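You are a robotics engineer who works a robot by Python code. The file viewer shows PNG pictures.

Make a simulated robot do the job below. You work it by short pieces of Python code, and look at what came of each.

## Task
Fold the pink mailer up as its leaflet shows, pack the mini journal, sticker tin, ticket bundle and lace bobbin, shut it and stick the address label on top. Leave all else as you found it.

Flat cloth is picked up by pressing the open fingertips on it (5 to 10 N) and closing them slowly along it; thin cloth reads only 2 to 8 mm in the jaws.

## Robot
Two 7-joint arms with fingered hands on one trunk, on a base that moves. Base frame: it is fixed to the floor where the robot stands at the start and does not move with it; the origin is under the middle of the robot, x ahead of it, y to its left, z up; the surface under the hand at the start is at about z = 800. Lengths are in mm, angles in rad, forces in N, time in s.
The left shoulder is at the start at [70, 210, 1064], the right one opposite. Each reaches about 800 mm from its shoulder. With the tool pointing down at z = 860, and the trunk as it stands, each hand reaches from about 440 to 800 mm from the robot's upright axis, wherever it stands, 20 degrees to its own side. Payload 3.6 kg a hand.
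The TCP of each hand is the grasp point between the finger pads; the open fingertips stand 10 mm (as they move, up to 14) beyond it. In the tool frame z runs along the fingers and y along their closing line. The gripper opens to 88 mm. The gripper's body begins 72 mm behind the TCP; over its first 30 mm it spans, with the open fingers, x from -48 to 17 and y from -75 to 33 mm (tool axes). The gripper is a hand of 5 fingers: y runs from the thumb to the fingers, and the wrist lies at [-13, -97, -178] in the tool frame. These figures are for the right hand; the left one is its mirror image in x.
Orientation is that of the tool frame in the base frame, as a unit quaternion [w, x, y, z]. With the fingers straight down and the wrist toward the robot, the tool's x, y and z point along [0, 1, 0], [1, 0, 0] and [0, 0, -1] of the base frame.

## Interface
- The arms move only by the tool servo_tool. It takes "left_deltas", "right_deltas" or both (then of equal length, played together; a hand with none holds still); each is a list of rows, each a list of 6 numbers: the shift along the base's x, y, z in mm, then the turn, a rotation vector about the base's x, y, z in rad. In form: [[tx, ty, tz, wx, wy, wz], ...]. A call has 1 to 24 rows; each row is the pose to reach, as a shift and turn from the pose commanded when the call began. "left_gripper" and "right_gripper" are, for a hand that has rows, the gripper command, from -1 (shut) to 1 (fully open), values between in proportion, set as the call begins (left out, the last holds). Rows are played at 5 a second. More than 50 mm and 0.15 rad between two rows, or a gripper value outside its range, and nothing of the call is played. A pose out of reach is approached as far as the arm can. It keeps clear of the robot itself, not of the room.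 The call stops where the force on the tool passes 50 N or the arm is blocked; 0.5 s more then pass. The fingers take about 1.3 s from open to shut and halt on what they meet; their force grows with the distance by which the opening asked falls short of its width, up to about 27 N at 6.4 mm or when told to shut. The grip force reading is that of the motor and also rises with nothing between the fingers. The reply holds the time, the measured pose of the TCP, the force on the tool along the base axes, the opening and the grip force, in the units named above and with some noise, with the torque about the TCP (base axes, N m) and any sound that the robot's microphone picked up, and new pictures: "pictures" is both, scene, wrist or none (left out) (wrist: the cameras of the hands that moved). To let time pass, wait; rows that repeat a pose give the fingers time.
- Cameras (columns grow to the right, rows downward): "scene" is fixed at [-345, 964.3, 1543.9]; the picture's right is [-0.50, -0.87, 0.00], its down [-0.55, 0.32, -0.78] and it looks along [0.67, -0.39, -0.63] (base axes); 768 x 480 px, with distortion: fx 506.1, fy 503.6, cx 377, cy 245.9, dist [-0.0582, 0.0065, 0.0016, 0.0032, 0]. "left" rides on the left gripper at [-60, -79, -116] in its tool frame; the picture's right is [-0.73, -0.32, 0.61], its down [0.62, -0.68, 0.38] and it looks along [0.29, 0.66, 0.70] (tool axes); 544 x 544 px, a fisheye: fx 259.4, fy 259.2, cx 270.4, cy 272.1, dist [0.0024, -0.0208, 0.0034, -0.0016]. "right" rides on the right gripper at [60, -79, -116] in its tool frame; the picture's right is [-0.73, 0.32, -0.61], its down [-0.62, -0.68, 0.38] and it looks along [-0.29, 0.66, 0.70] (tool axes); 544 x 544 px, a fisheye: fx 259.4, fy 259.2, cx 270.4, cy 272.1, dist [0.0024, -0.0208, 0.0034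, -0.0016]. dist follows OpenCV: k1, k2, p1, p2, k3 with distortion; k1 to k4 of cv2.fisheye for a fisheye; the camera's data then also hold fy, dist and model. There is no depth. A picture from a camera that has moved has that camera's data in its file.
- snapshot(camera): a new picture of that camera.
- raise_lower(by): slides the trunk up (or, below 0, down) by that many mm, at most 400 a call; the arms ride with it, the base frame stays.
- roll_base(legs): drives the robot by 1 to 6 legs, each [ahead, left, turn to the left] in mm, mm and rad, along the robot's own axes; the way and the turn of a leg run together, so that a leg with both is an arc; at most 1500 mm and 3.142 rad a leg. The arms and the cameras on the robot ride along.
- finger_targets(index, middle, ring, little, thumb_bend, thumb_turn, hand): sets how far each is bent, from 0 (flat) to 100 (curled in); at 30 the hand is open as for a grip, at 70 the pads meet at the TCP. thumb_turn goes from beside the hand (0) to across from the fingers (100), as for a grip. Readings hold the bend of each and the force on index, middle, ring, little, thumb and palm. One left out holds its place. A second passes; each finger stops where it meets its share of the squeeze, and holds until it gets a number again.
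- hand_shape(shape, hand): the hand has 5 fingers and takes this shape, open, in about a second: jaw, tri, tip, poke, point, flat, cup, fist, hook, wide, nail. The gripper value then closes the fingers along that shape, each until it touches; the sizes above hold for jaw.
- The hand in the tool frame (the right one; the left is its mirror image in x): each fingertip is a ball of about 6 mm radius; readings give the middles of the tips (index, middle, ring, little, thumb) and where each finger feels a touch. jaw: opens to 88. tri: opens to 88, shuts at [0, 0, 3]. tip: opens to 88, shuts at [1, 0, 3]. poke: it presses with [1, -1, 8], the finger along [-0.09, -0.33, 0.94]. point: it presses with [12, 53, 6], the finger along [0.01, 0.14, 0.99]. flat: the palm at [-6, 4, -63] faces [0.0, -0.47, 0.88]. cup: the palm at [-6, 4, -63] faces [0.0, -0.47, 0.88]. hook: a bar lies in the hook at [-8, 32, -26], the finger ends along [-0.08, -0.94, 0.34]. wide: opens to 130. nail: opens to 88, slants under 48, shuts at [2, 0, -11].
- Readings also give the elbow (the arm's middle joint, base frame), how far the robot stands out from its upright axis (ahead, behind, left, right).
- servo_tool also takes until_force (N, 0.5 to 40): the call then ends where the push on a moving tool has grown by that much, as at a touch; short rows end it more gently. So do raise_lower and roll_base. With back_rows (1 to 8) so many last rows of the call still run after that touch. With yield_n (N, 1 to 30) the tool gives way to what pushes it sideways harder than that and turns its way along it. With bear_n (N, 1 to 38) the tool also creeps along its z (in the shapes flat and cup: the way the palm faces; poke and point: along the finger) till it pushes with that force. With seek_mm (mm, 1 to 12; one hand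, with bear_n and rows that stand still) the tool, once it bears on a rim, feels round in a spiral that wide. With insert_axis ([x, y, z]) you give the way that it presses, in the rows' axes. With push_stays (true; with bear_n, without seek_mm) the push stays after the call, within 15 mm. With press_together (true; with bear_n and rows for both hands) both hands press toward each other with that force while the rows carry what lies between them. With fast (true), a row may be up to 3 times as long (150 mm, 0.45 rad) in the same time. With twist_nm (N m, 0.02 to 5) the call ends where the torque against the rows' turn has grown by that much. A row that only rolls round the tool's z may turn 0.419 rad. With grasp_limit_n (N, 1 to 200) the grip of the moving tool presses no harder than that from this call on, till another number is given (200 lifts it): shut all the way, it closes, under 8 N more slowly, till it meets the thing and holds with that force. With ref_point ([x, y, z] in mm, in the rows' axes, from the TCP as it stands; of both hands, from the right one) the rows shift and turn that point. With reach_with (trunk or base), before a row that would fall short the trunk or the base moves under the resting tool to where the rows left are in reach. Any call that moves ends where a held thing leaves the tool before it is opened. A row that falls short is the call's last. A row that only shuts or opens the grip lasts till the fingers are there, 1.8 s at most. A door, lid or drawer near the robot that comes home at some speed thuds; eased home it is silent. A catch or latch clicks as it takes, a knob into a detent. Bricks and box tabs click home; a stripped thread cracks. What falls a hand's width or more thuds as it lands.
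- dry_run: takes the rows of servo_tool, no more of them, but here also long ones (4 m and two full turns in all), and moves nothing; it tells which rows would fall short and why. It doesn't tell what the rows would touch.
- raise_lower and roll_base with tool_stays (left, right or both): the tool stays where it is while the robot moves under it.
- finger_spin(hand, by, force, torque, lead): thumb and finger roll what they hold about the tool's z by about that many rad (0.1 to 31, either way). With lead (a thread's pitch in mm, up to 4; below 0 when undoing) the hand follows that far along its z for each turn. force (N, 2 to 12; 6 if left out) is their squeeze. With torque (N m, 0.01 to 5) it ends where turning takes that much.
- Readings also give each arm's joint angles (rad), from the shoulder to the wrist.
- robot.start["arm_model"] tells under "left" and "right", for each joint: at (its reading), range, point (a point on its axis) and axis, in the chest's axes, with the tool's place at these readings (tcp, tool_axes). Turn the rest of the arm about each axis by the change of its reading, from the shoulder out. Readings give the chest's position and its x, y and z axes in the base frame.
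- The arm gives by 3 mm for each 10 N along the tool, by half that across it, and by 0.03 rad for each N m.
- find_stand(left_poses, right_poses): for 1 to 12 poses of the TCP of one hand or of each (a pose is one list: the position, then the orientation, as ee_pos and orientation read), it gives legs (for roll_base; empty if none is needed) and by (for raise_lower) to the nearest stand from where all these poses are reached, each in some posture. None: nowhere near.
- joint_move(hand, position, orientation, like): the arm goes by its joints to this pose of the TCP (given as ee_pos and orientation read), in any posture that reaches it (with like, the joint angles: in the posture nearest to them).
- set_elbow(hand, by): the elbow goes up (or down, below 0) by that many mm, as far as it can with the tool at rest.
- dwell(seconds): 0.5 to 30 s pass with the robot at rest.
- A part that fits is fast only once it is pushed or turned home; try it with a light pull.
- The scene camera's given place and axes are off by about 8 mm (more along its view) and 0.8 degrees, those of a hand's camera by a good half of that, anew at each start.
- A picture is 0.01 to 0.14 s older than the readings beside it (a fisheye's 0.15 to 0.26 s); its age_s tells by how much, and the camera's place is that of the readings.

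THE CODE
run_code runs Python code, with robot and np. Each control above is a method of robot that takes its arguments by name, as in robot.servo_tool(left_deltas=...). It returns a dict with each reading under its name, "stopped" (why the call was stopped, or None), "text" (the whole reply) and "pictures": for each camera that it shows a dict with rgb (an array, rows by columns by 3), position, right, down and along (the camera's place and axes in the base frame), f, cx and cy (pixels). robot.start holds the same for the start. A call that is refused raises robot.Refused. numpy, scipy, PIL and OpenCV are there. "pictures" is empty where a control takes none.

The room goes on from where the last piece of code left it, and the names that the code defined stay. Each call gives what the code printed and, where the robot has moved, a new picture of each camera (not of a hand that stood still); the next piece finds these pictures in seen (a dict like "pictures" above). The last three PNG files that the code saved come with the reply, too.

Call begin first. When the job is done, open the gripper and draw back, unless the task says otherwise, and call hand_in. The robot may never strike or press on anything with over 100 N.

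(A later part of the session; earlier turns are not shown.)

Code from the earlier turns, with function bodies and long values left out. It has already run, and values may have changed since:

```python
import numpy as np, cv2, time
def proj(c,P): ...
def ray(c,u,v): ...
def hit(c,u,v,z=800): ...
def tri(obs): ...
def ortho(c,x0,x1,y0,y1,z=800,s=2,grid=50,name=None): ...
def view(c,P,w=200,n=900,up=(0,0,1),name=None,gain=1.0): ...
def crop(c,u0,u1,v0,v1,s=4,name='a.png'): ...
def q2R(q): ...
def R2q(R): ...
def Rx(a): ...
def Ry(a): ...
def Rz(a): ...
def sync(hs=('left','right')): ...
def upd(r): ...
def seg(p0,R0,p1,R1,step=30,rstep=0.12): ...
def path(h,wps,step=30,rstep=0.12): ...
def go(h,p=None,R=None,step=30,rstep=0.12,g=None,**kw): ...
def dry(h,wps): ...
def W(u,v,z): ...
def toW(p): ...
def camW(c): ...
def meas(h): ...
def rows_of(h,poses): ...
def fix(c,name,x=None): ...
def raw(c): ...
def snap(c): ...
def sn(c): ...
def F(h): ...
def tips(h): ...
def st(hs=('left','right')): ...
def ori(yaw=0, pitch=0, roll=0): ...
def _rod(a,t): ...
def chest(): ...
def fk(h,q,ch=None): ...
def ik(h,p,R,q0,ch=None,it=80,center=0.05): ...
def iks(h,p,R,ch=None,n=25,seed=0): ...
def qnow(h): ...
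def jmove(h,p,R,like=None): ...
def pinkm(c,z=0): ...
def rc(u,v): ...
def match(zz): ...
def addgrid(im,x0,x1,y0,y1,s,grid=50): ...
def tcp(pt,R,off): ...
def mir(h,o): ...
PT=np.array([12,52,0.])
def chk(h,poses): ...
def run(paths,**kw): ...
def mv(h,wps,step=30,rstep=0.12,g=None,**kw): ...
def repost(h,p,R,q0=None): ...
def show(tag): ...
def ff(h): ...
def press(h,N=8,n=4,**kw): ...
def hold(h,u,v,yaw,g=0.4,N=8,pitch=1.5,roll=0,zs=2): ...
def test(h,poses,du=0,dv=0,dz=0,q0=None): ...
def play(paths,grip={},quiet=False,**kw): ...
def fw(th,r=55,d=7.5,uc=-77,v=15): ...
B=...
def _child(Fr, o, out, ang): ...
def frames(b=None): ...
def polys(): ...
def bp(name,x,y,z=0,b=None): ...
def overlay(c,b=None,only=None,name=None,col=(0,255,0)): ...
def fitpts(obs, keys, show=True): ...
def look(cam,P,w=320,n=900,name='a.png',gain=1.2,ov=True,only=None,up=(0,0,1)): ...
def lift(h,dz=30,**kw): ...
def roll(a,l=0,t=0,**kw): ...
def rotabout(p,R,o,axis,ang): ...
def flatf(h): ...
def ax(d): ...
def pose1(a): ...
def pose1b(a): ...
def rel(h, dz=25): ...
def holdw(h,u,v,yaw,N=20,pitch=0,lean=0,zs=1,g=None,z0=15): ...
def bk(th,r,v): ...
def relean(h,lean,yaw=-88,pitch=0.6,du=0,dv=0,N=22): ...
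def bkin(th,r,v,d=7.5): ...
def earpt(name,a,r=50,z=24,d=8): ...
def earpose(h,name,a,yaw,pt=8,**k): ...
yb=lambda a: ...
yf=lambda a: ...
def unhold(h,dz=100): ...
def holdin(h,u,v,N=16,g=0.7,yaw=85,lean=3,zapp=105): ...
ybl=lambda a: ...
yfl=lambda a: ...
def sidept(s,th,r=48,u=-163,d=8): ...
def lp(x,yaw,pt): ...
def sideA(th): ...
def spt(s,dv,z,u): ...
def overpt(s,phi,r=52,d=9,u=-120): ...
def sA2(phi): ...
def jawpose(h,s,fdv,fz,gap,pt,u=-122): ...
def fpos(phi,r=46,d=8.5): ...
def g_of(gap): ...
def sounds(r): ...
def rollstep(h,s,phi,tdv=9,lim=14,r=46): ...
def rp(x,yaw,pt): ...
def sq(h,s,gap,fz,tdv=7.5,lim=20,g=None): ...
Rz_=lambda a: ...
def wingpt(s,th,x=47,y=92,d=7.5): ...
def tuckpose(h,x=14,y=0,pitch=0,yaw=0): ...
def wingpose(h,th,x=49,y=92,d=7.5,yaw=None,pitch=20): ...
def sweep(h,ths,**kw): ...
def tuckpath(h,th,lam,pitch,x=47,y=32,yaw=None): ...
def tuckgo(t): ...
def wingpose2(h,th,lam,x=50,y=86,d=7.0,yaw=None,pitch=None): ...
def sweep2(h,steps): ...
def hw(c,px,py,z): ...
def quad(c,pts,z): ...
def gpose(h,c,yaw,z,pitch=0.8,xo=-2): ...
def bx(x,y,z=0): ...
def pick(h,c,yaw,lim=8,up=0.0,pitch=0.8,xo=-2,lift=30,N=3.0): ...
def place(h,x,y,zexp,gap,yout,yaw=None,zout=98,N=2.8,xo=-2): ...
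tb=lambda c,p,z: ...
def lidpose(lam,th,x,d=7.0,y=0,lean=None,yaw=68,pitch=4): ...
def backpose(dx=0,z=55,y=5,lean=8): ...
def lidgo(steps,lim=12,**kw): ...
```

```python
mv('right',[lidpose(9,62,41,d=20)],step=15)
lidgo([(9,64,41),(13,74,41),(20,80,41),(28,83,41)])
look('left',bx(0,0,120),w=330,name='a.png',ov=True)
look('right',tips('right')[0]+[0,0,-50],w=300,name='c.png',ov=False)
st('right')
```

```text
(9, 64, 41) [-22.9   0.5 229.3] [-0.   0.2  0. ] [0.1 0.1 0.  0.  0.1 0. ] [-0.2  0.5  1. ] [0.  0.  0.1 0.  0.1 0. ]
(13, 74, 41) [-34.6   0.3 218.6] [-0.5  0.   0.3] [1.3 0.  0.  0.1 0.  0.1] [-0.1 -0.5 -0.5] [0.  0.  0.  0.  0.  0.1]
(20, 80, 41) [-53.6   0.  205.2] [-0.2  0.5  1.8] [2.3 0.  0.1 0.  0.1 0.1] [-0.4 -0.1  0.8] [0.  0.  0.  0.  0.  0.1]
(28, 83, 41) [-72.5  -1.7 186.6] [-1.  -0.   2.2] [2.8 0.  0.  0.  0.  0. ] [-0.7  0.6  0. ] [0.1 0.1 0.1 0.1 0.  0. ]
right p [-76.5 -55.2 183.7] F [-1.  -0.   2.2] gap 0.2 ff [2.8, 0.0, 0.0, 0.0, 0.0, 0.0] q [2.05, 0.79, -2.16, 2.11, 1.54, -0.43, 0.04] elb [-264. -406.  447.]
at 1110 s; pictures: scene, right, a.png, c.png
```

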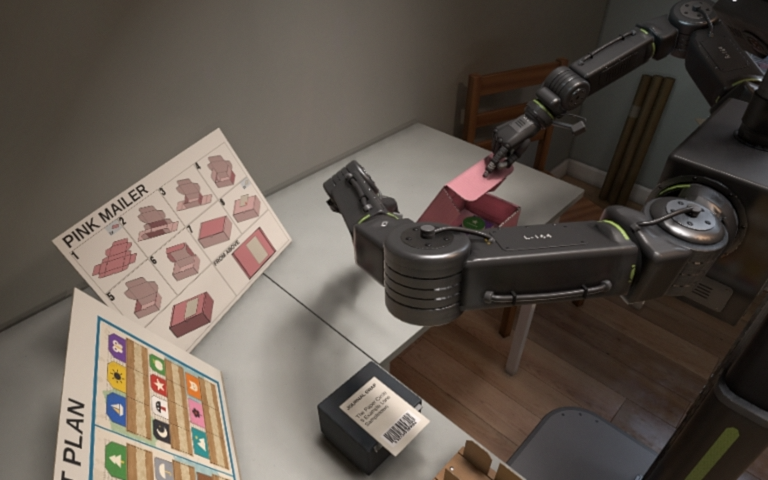

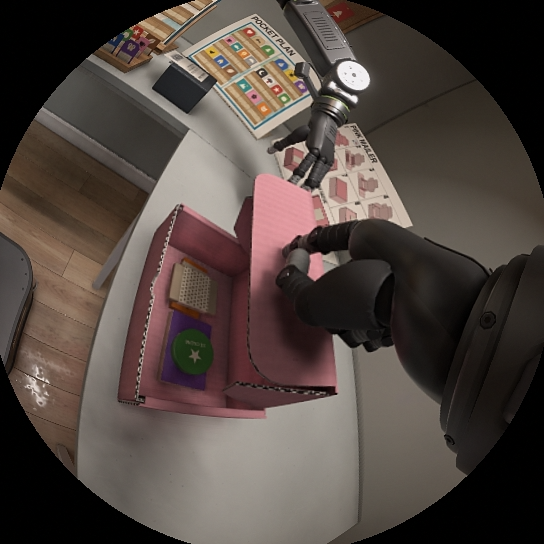

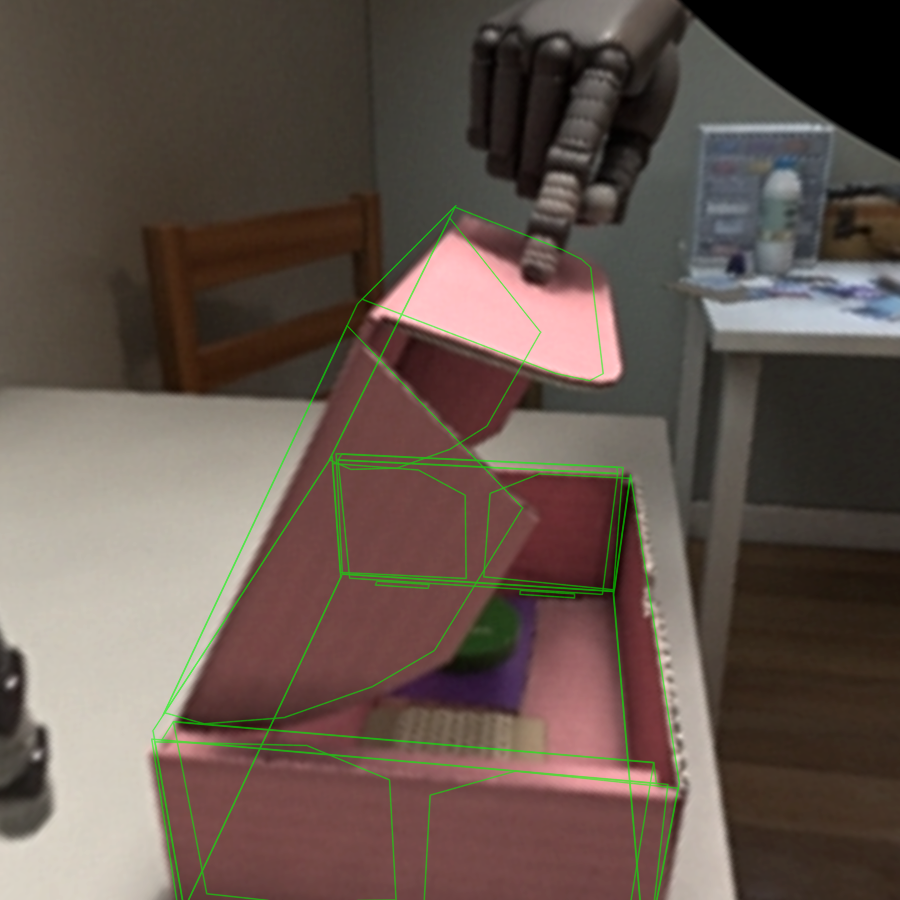

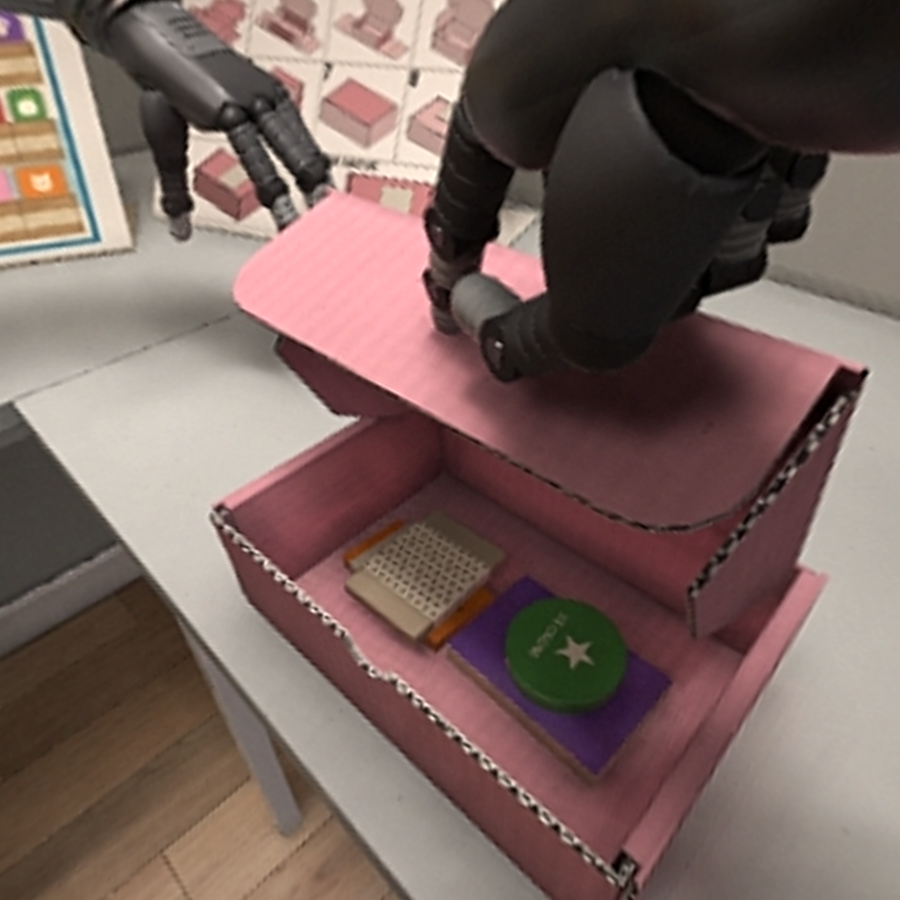

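```python
lidgo([(36,82,41),(44,81,41)])
look('left',bx(0,0,100),w=330,name='a.png',ov=True)
look('right',tips('right')[0]+[0,0,-50],w=300,name='c.png',ov=False)
st('right')
```

```text
(36, 82, 41) [-86.9  -3.1 174.7] [-0.5 -0.3  3.4] [2.8 0.1 0.  0.  0.  0. ] [-0.1 -0.8 -0.5] [0.  0.  0.1 0.  0.1 0. ]
(44, 81, 41) [-99.4  -4.4 158.2] [-1.2 -0.4  2.1] [3.2 0.  0.  0.  0.1 0. ] [-0.2 -0.2  0.7] [0.1 0.  0.  0.1 0.1 0. ]
right p [-104.5  -57.   152.6] F [-1.2 -0.4  2.1] gap 80.7 ff [3.2, 0.0, 0.0, 0.0, 0.1, 0.0] q [1.86, 0.9, -2.08, 2.29, 0.87, -0.51, 0.46] elb [-270. -425.  402.]
at 1113 s; pictures: scene, right, a.png, c.png
```

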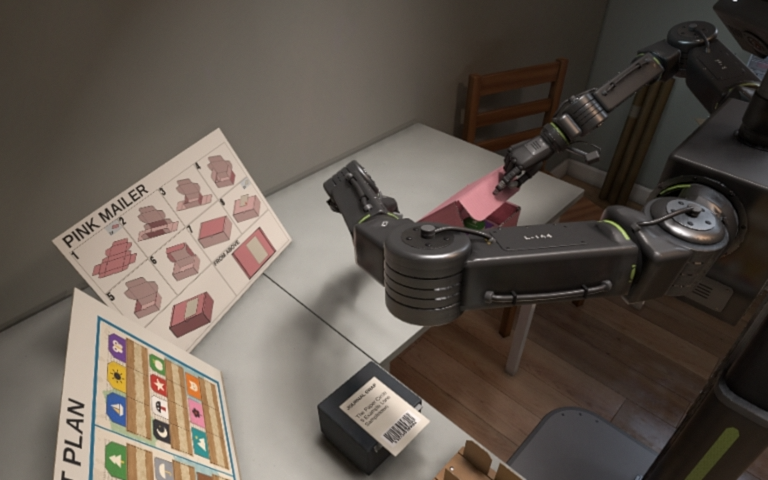

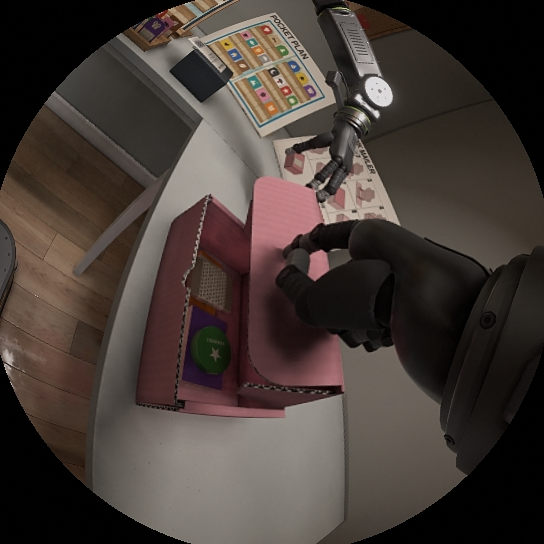

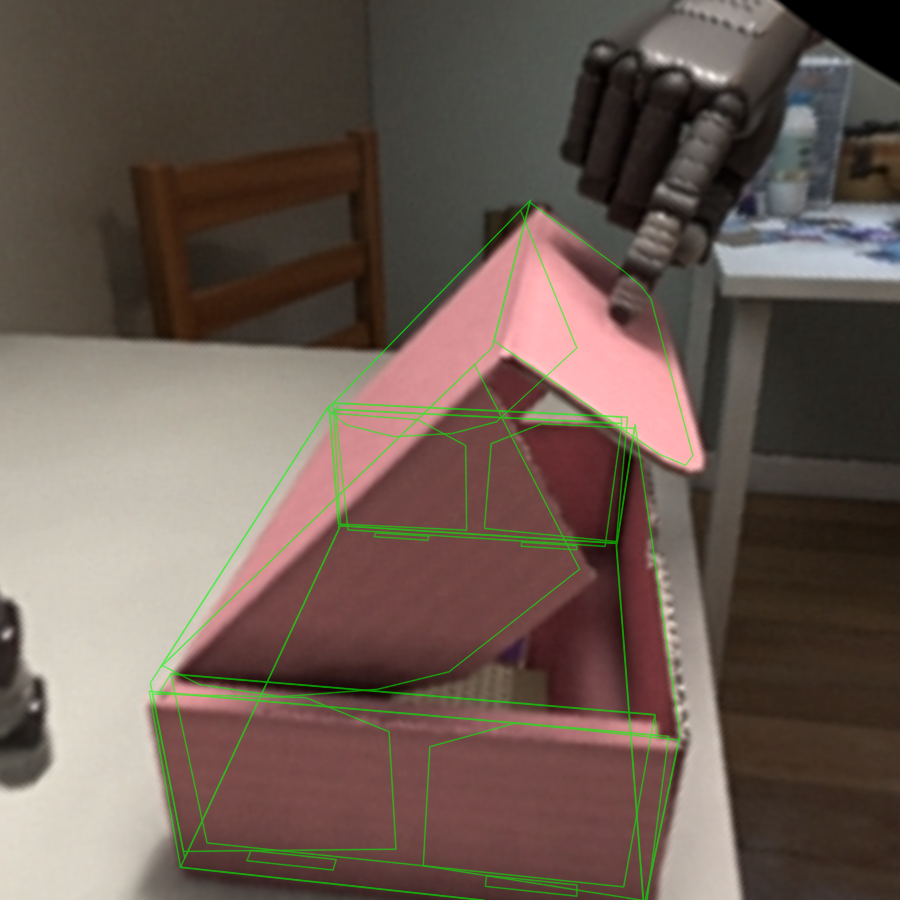

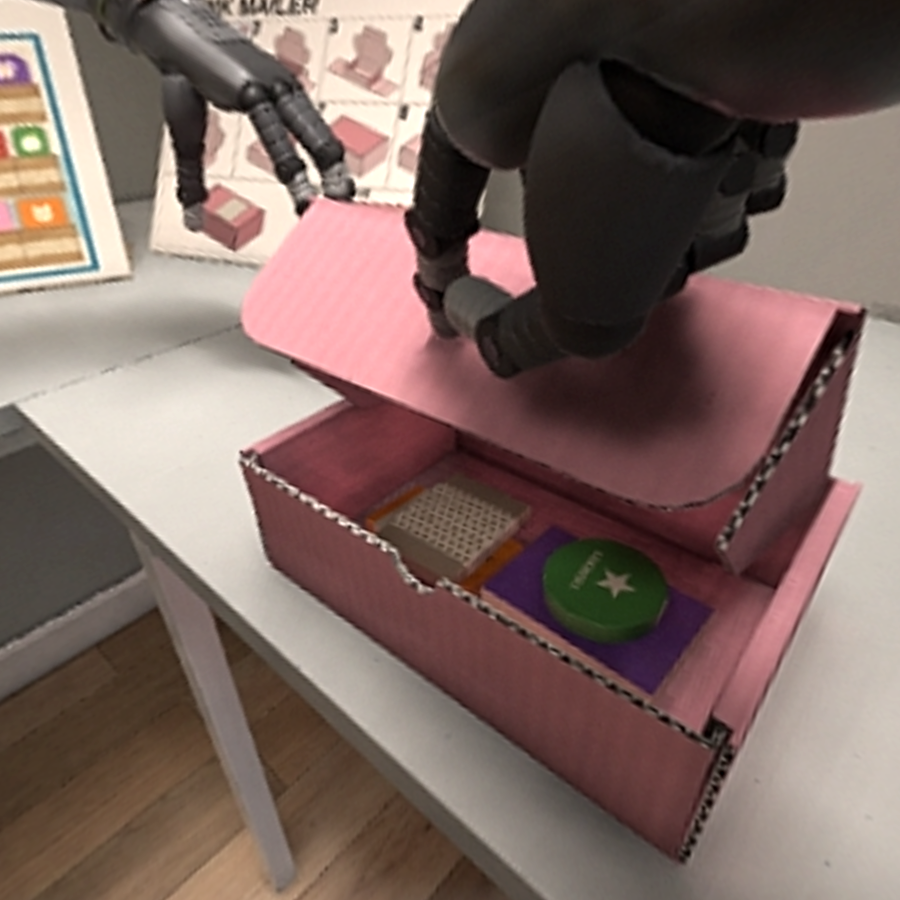

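```python
r=mv('left',[backpose(25,125,150),backpose(20,100,40),backpose(15,70)],step=25,until_force=5)
st('left'); print(tips('left'))
look('scene',bx(30,0,90),w=400,name='b.png',ov=False)
look('left',bx(30,0,60),w=330,name='a.png',ov=True)
```

```text
left p [61.7  9.3 72.6] F [ 0.3 -1.2 -0.1] gap 88.0 ff [0.0, 0.0, 0.0, 0.0, 0.0, 0.0] q [1.44, 0.13, -1.78, 0.66, 2.34, -1.13, -1.17] elb [-169.  227.  313.]
[[ 59.8 -40.5  70.9]
 [ 73.1 -39.9  68.6]
 [ 87.5 -40.   69.3]
 [101.8 -35.1  82.5]
 [ 59.1  58.3  71.1]]
at 1125 s; pictures: scene, left, b.png, a.png
```

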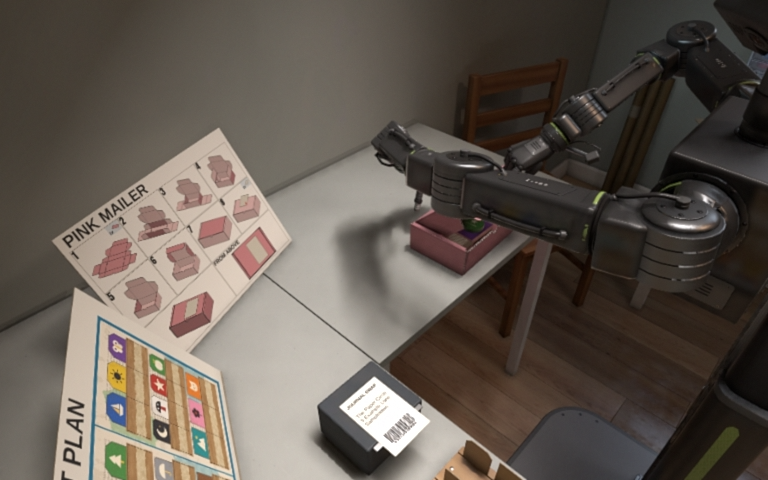

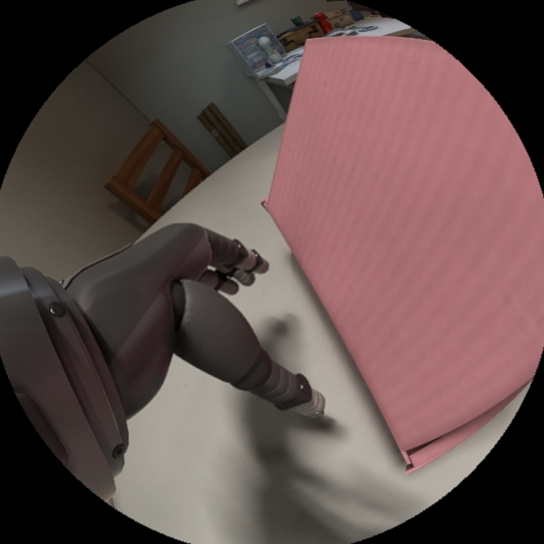

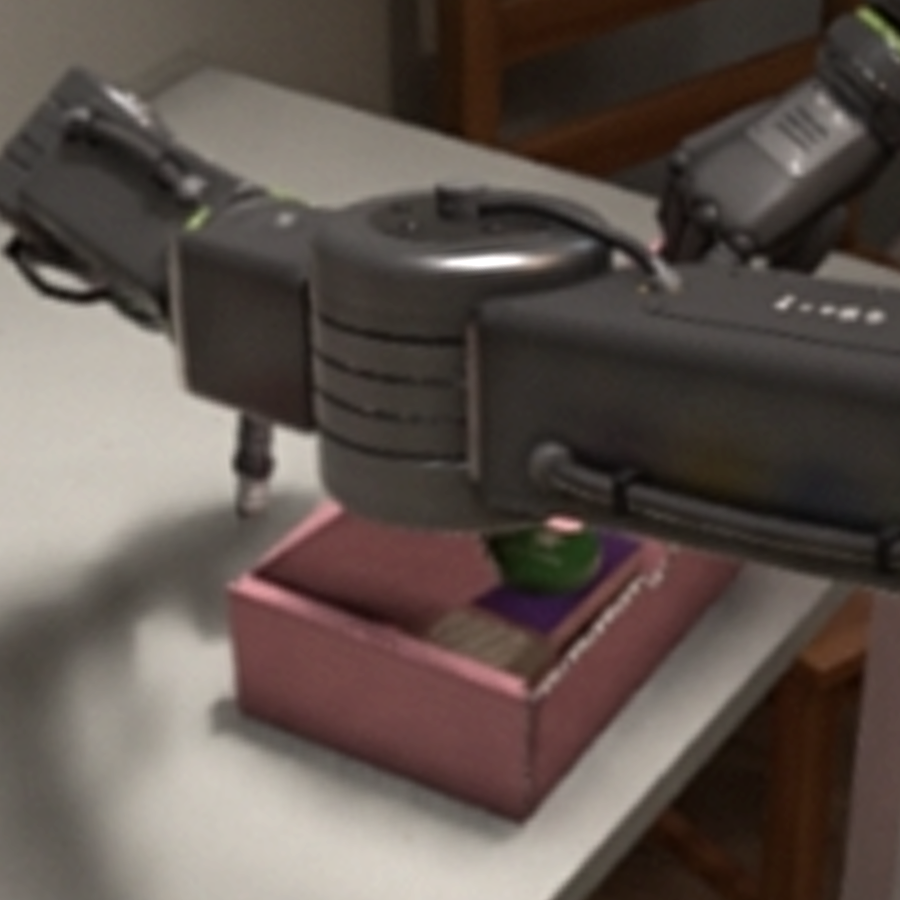

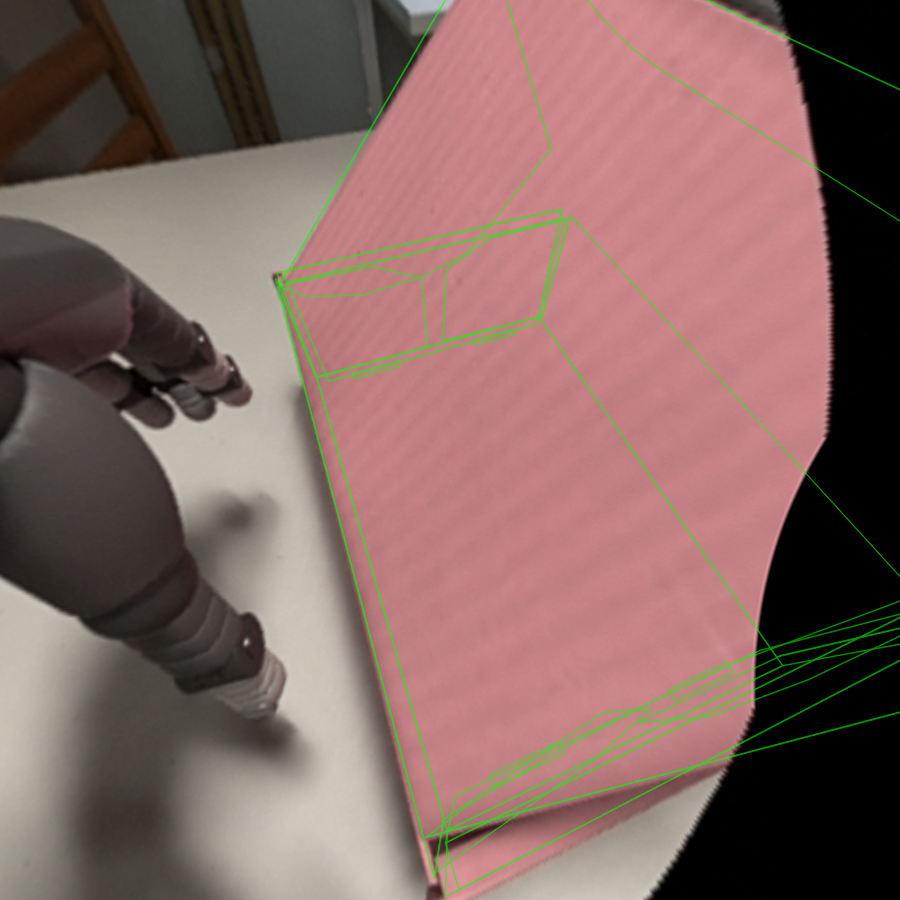

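```python
def backpose(dx=0,z=55,y=5,lean=8,dy=2.5):
    R=Ry(lean)@ori(B['yaw']-90+dy,0.8); return (tcp(bx(73.5+9+dx,y,z),R,[-2,0,3]),R)
mv('left',[backpose(12,52),backpose(4,52)],step=8)
for dx in [1,-1,-3,-5]:
    mv('left',[backpose(dx,52)],step=4)
    T=tips('left'); print(dx,T[0],T[4],ff('left'),F('left'),ff('right'))
    if ff('left').max()>0.4: break
look('left',bx(50,0,60),w=250,name='a.png',ov=True)
```

```text
1 [ 46.5 -40.5  52.5] [42.4 58.2 52.7] [0.1 0.1 0.  0.1 0.1 0. ] [-0.1 -0.9  0.2] [1.7 0.  0.1 0.  0.  0. ]
-1 [ 44.4 -40.2  51.2] [40.3 58.5 51.4] [0.  0.  0.1 0.  0.  0. ] [-0.1  0.8 -0.5] [1.9 0.1 0.1 0.  0.  0. ]
-3 [ 42.  -40.1  52.5] [37.9 58.6 52.7] [0.2 0.  0.  0.  0.3 0. ] [ 0.4 -0.   0.1] [2.  0.  0.  0.1 0.  0. ]
-5 [ 41.9 -41.1  52.3] [37.6 59.1 52.4] [1.1 0.1 0.  0.  1.  0. ] [ 1.6 -0.6 -0.5] [2.2 0.  0.1 0.1 0.1 0. ]
at 1129 s; pictures: scene, right, left, a.png
```

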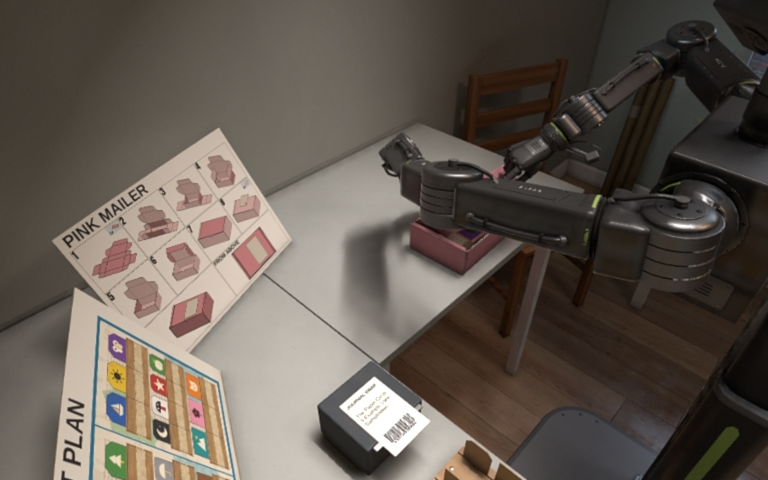

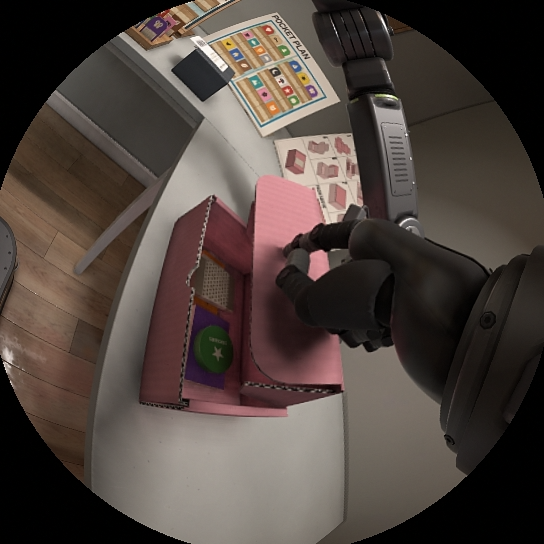

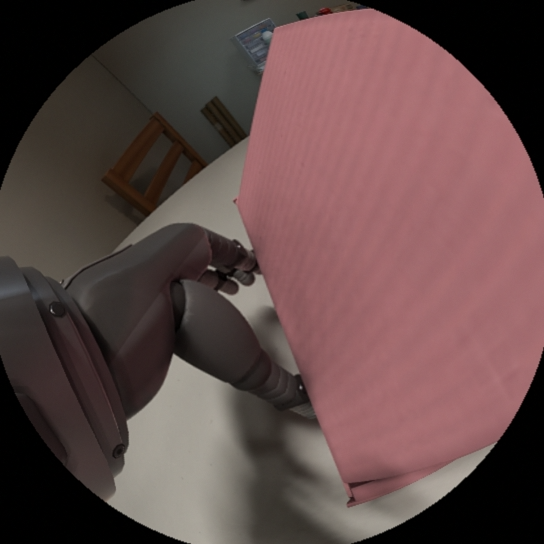

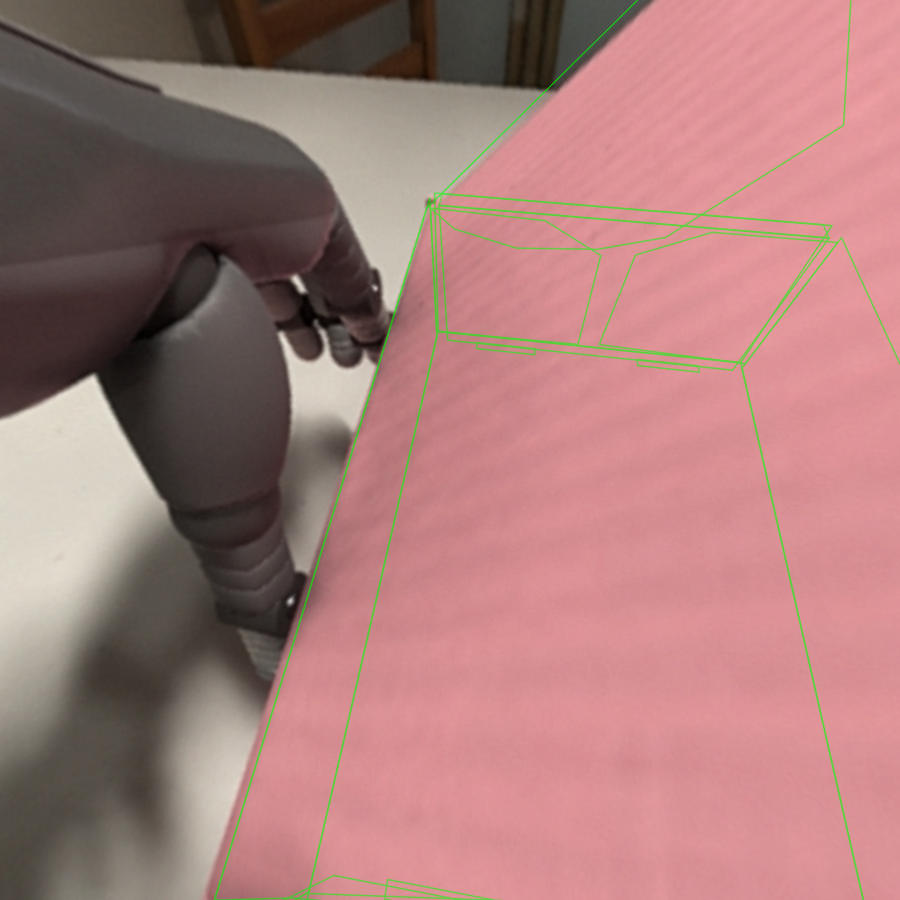

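```python
lidgo([(50,85,41),(54,92,41),(57,99,41),(59,103,41)])
look('right',bx(-70,-20,80),w=260,name='c.png',ov=True)
look('scene',bx(-50,0,70),w=330,name='b.png',ov=False)
look('right',bx(-70,-90,80),w=130,name='d.png',ov=False)
st()
```

```text
(50, 85, 41) [-108.    -3.2  140.6] [-1.2  0.3  2.1] [2.9 0.1 0.  0.  0.1 0. ] [ 2.4 -0.2 -0.5] [1.5 0.1 0.  0.  1.2 0.1]
(54, 92, 41) [-109.4   -4.3  127.2] [-2.8  0.5  1.3] [3.8 0.  0.  0.1 0.  0. ] [ 2.1 -0.1 -0.7] [1.2 0.1 0.1 0.  0.6 0.1]
(57, 99, 41) [-108.4   -2.5  114.7] [-4.1  0.   3.3] [4.5 0.  0.1 0.  0.  0.1] [ 2.3 -0.3  0.6] [1.5 0.  0.1 0.1 0.9 0. ]
(59, 103, 41) [-106.8   -4.   109.5] [-3.4  0.3  1.2] [4.5 0.  0.  0.  0.  0. ] [ 1.7 -0.5  0.2] [1.7 0.1 0.  0.  1.1 0.1]
left p [41.5  8.9 54. ] F [ 1.7 -0.5  0.2] gap 85.6 ff [1.7, 0.1, 0.0, 0.0, 1.1, 0.1] q [1.43, 0.23, -1.8, 0.88, 2.29, -1.0, -1.06] elb [-174.  258.  315.]
right p [-110.4  -57.9  103. ] F [-3.4  0.3  1.2] gap 80.5 ff [4.5, 0.0, 0.0, 0.0, 0.0, 0.0] q [1.54, 0.93, -1.97, 2.32, 0.39, -0.59, 0.6] elb [-273. -435.  341.]
at 1134 s; pictures: scene, right, c.png, b.png, d.png
```

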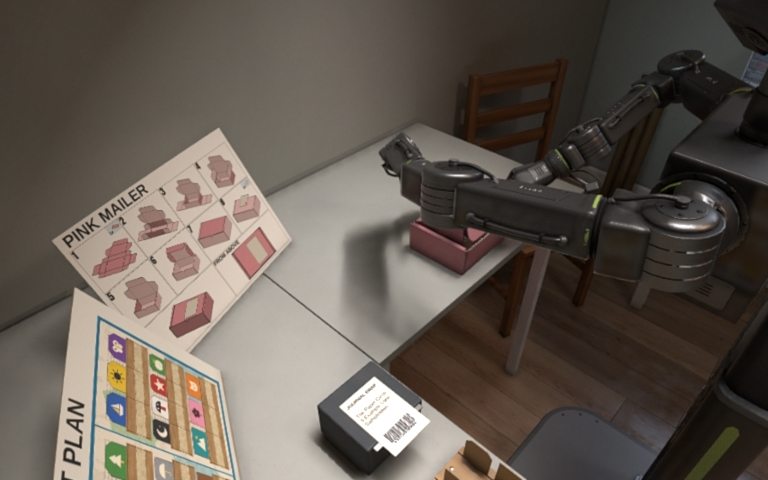

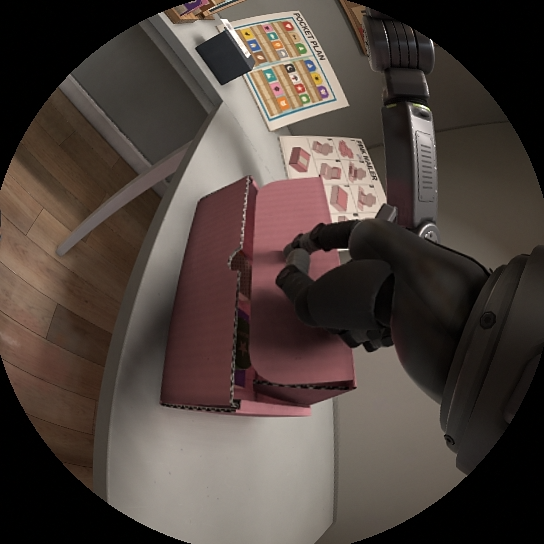

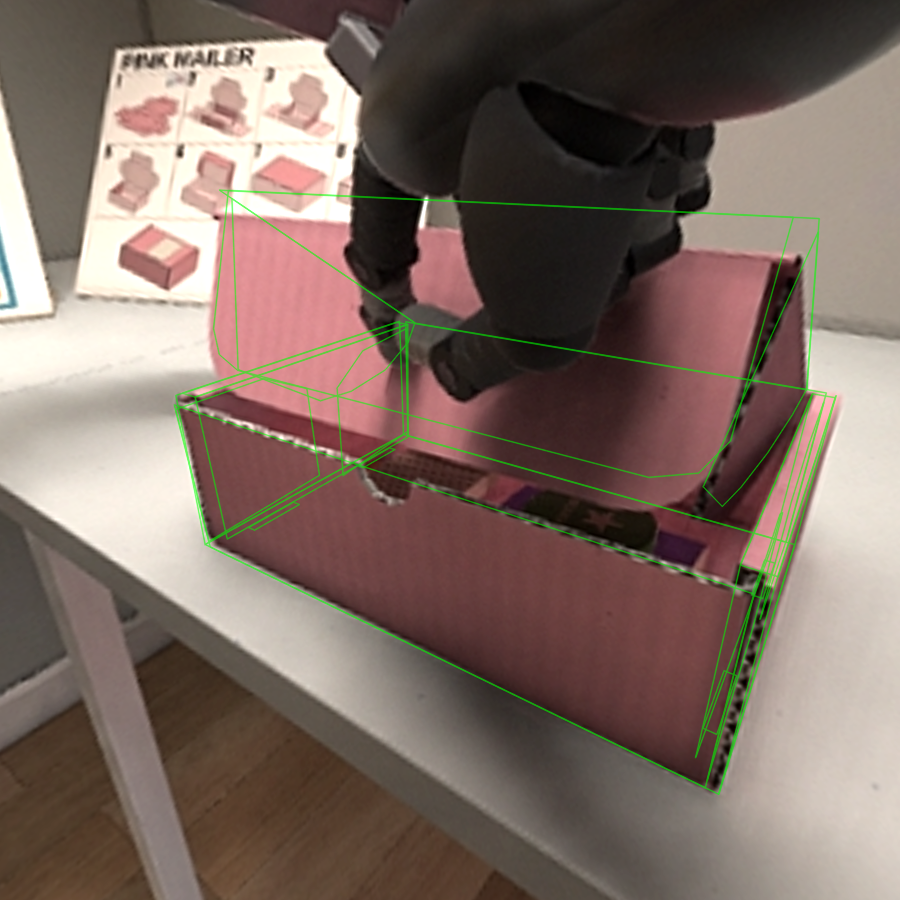

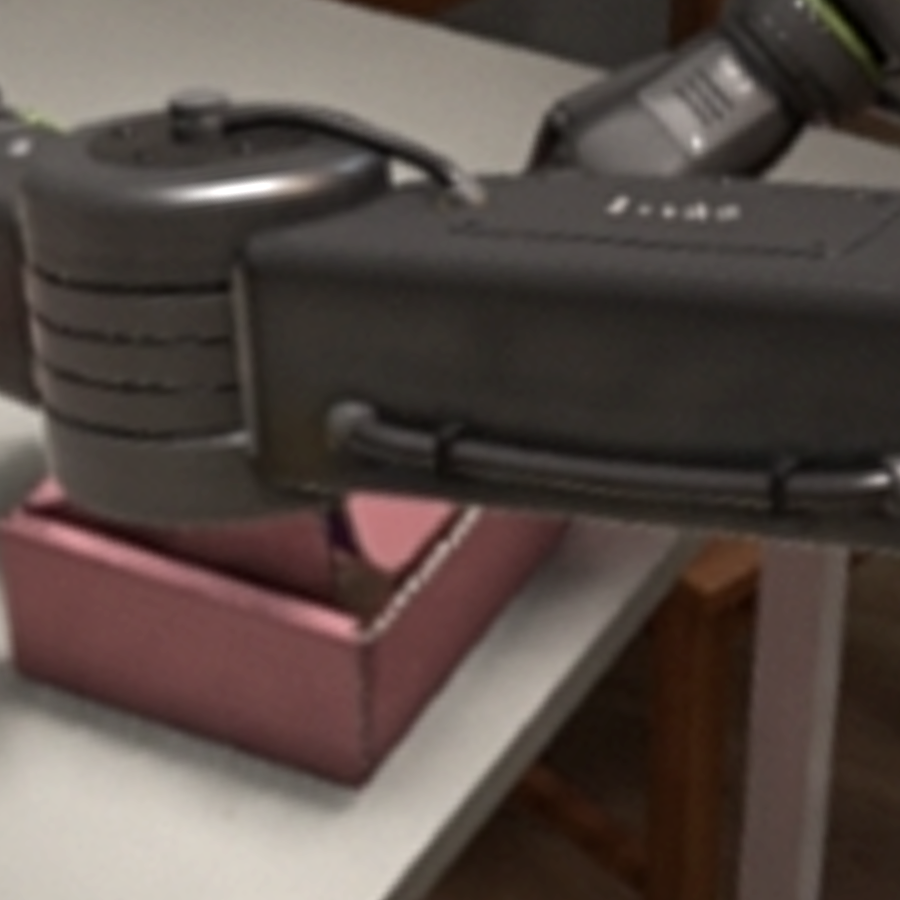

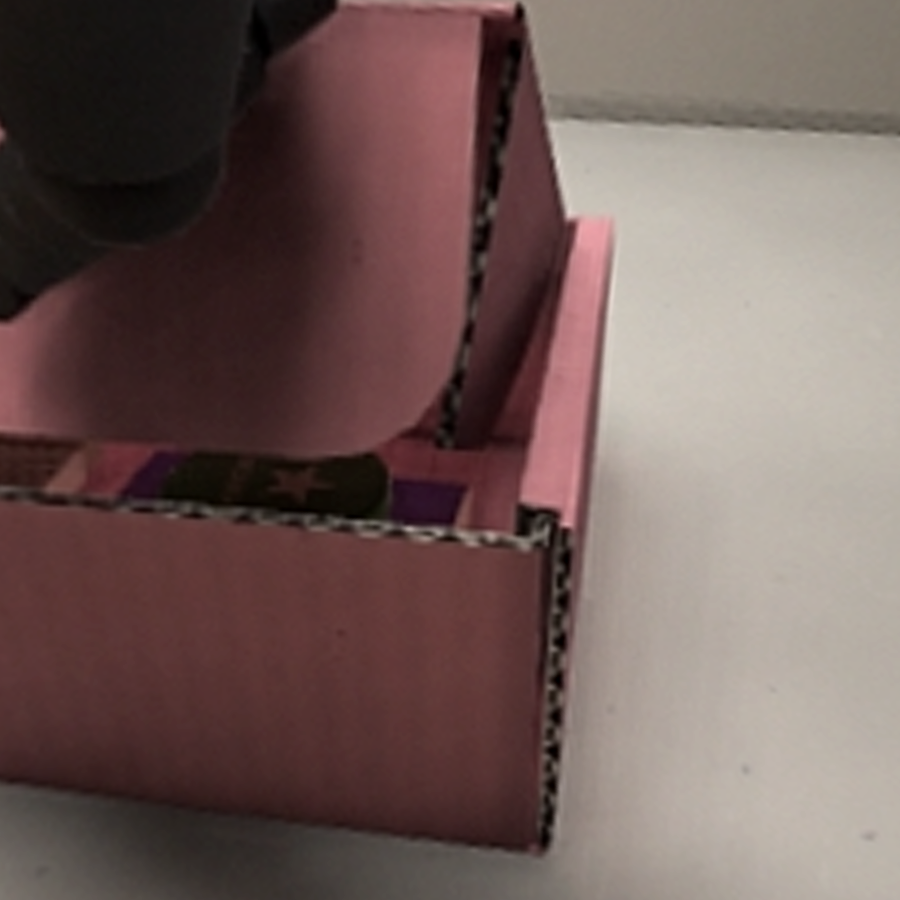

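```python
B['lid']=63;B['tuck']=101
look('right',bx(-70,-20,80),w=260,name='c.png',ov=True)
O,Rt=frames()['tuck']; print('finger in tuck frame',Rt.T@(tips('right')[0]-O))
O2,Rb=frames()['base']; print('tip',Rb.T@(bp('tuck',63,0,0)-O2),'front top',Rb.T@(bp('front',70,0,0)-O2))
print([ (Rt.T@(t-O)).round(0) for t in tips('right')])
```

```text
finger in tuck frame [30.9 -0.  -7.8]
tip [-68.8   0.   75.5] front top [-75.7  -0.   69.9]
[array([31., -0., -8.]), array([  1., -64., -41.]), array([ -9., -71., -35.]), array([-19., -75., -31.]), array([ 25., -25., -31.])]
at 1134 s; pictures: c.png
```

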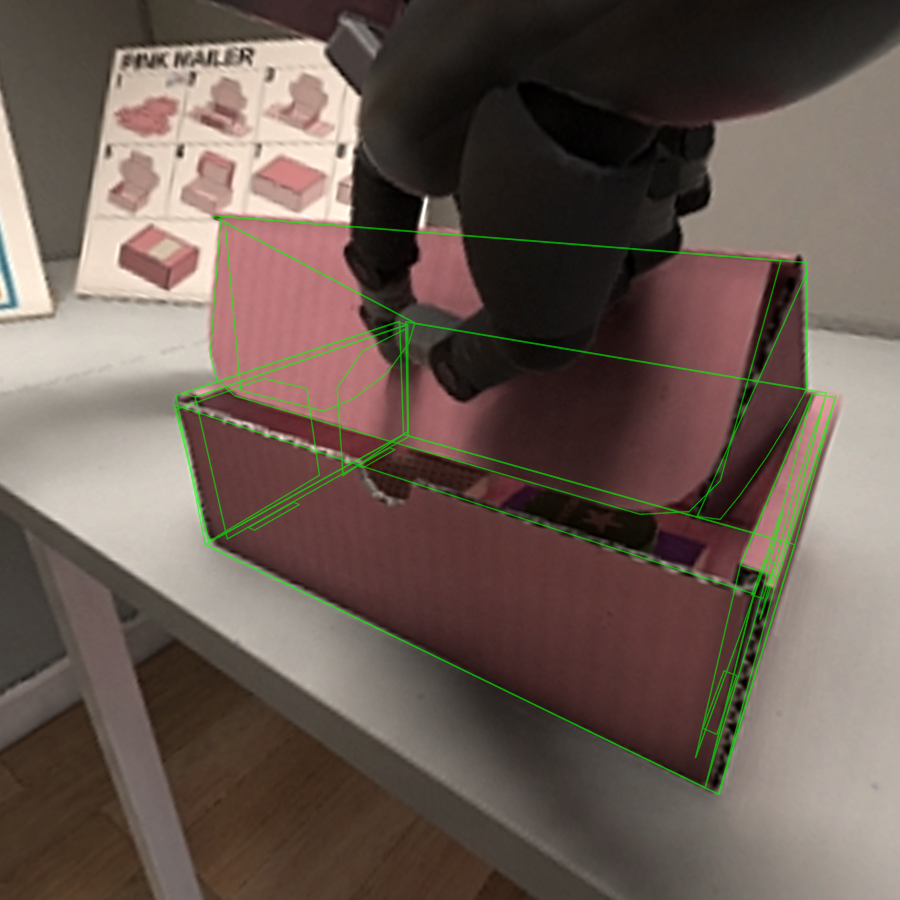

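```python
lidgo([(65.5,102,31),(68,102,31),(71,100.5,31)],lim=9)
look('right',bx(-70,-20,80),w=260,name='c.png',ov=True)
look('scene',bx(-50,0,70),w=330,name='b.png',ov=False)
st()
```

```text
(65.5, 102, 31) [-106.5   -4.3  103. ] [-4.1 -0.2  2.2] [4.1 0.  0.  0.  0.  0.1] [ 2.1  0.2 -0.6] [1.8 0.  0.  0.  1.2 0. ]
(68, 102, 31) [-109.8   -5.6   96.2] [-3.   0.4  1.8] [3.  0.  0.1 0.  0.  0.1] [ 2.8  0.  -0.1] [1.7 0.  0.1 0.  1.1 0. ]
(71, 100.5, 31) [-110.5   -5.3   89.7] [-3.7  0.5  1.6] [3.4 0.  0.  0.1 0.  0. ] [ 4.1 -0.   0.1] [1.7 0.  0.1 0.  1.1 0.1]
left p [41.7  8.9 53.9] F [ 4.1 -0.   0.1] gap 85.6 ff [1.7, 0.0, 0.1, 0.0, 1.1, 0.1] q [1.43, 0.23, -1.8, 0.88, 2.29, -1.0, -1.06] elb [-174.  258.  315.]
right p [-114.2  -58.3   83.6] F [-3.7  0.5  1.6] gap 80.6 ff [3.4, 0.0, 0.0, 0.1, 0.0, 0.0] q [1.45, 0.93, -1.96, 2.31, 0.3, -0.61, 0.62] elb [-272. -436.  325.]
at 1137 s; pictures: scene, right, c.png, b.png
```

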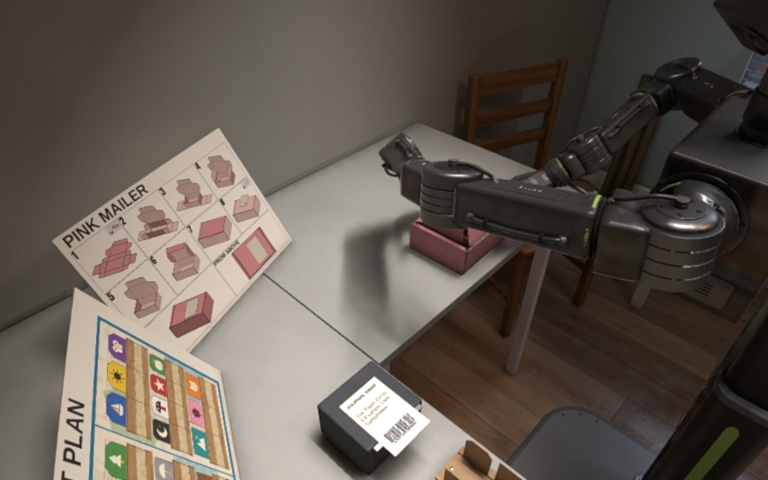

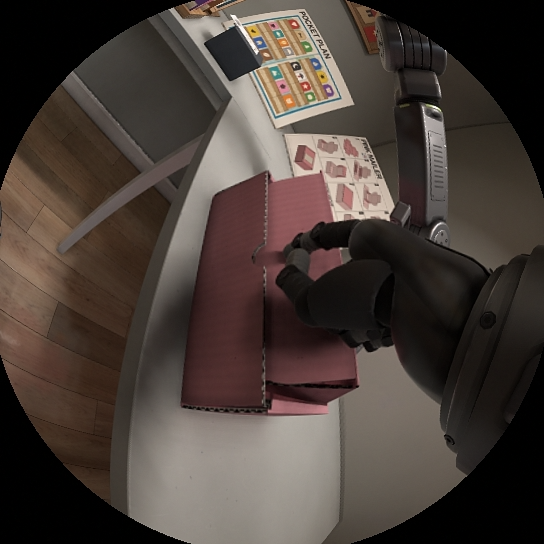

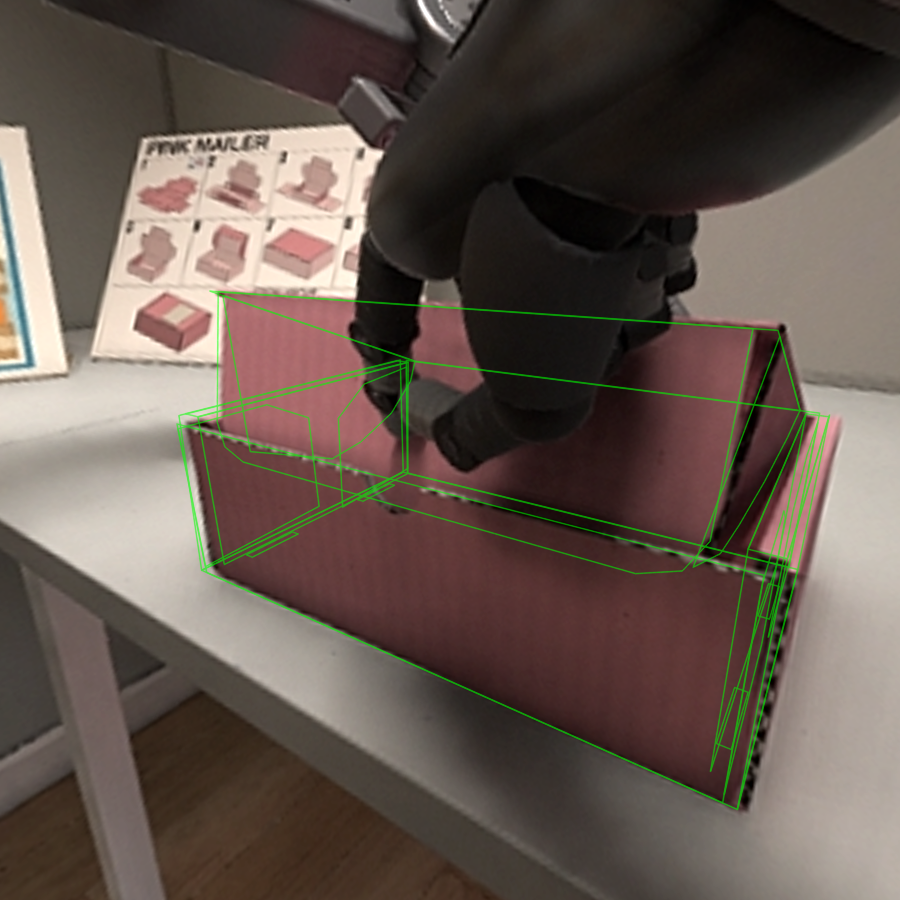

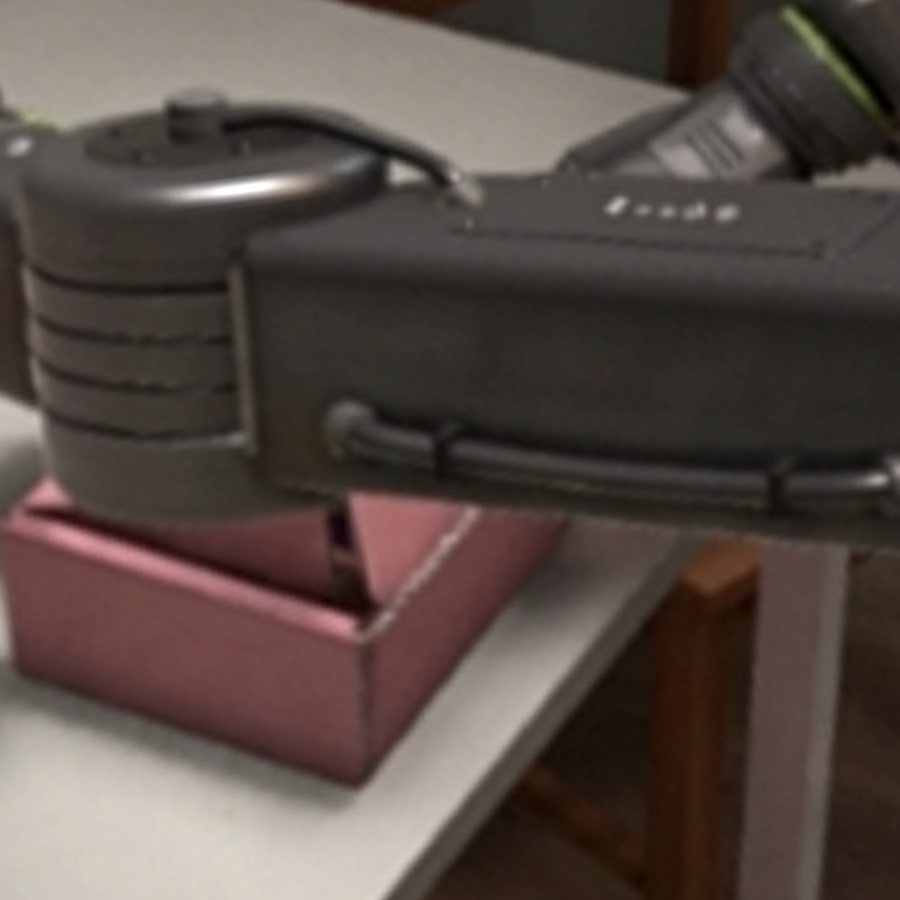

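```python
lidgo([(74,99.5,31),(76,99,31),(77.5,98.5,31)],lim=7)
look('right',bx(-70,-20,80),w=260,name='c.png',ov=True)
st()
```

```text
(74, 99.5, 31) [-111.8   -5.5   80.5] [-4.   1.2  0.9] [2.3 0.  1.5 0.1 0.  0. ] [ 2.7 -0.5  0.1] [1.8 0.1 0.  0.  1.2 0. ]
(76, 99, 31) [-112.7   -5.    76. ] [-4.8 -1.   1.9] [1.8 0.  2.7 0.  0.  0. ] [ 3.6 -0.6 -0.6] [2.  0.  0.  0.  1.2 0. ]
(77.5, 98.5, 31) [-113.5   -4.8   73.8] [-3.7  0.5  1.7] [0.5 0.1 3.6 0.  0.  0.1] [3.2 0.9 0.9] [2.2 0.  0.  0.1 1.2 0. ]
left p [41.6  8.9 54. ] F [3.2 0.9 0.9] gap 85.6 ff [2.2, 0.0, 0.0, 0.1, 1.2, 0.0] q [1.43, 0.23, -1.8, 0.88, 2.29, -1.0, -1.06] elb [-174.  258.  315.]
right p [-118.   -58.1   68.6] F [-3.7  0.5  1.7] gap 80.6 ff [0.5, 0.1, 3.6, 0.0, 0.0, 0.1] q [1.39, 0.93, -1.94, 2.29, 0.23, -0.6, 0.63] elb [-279. -435.  311.]
at 1140 s; pictures: scene, right, c.png
```

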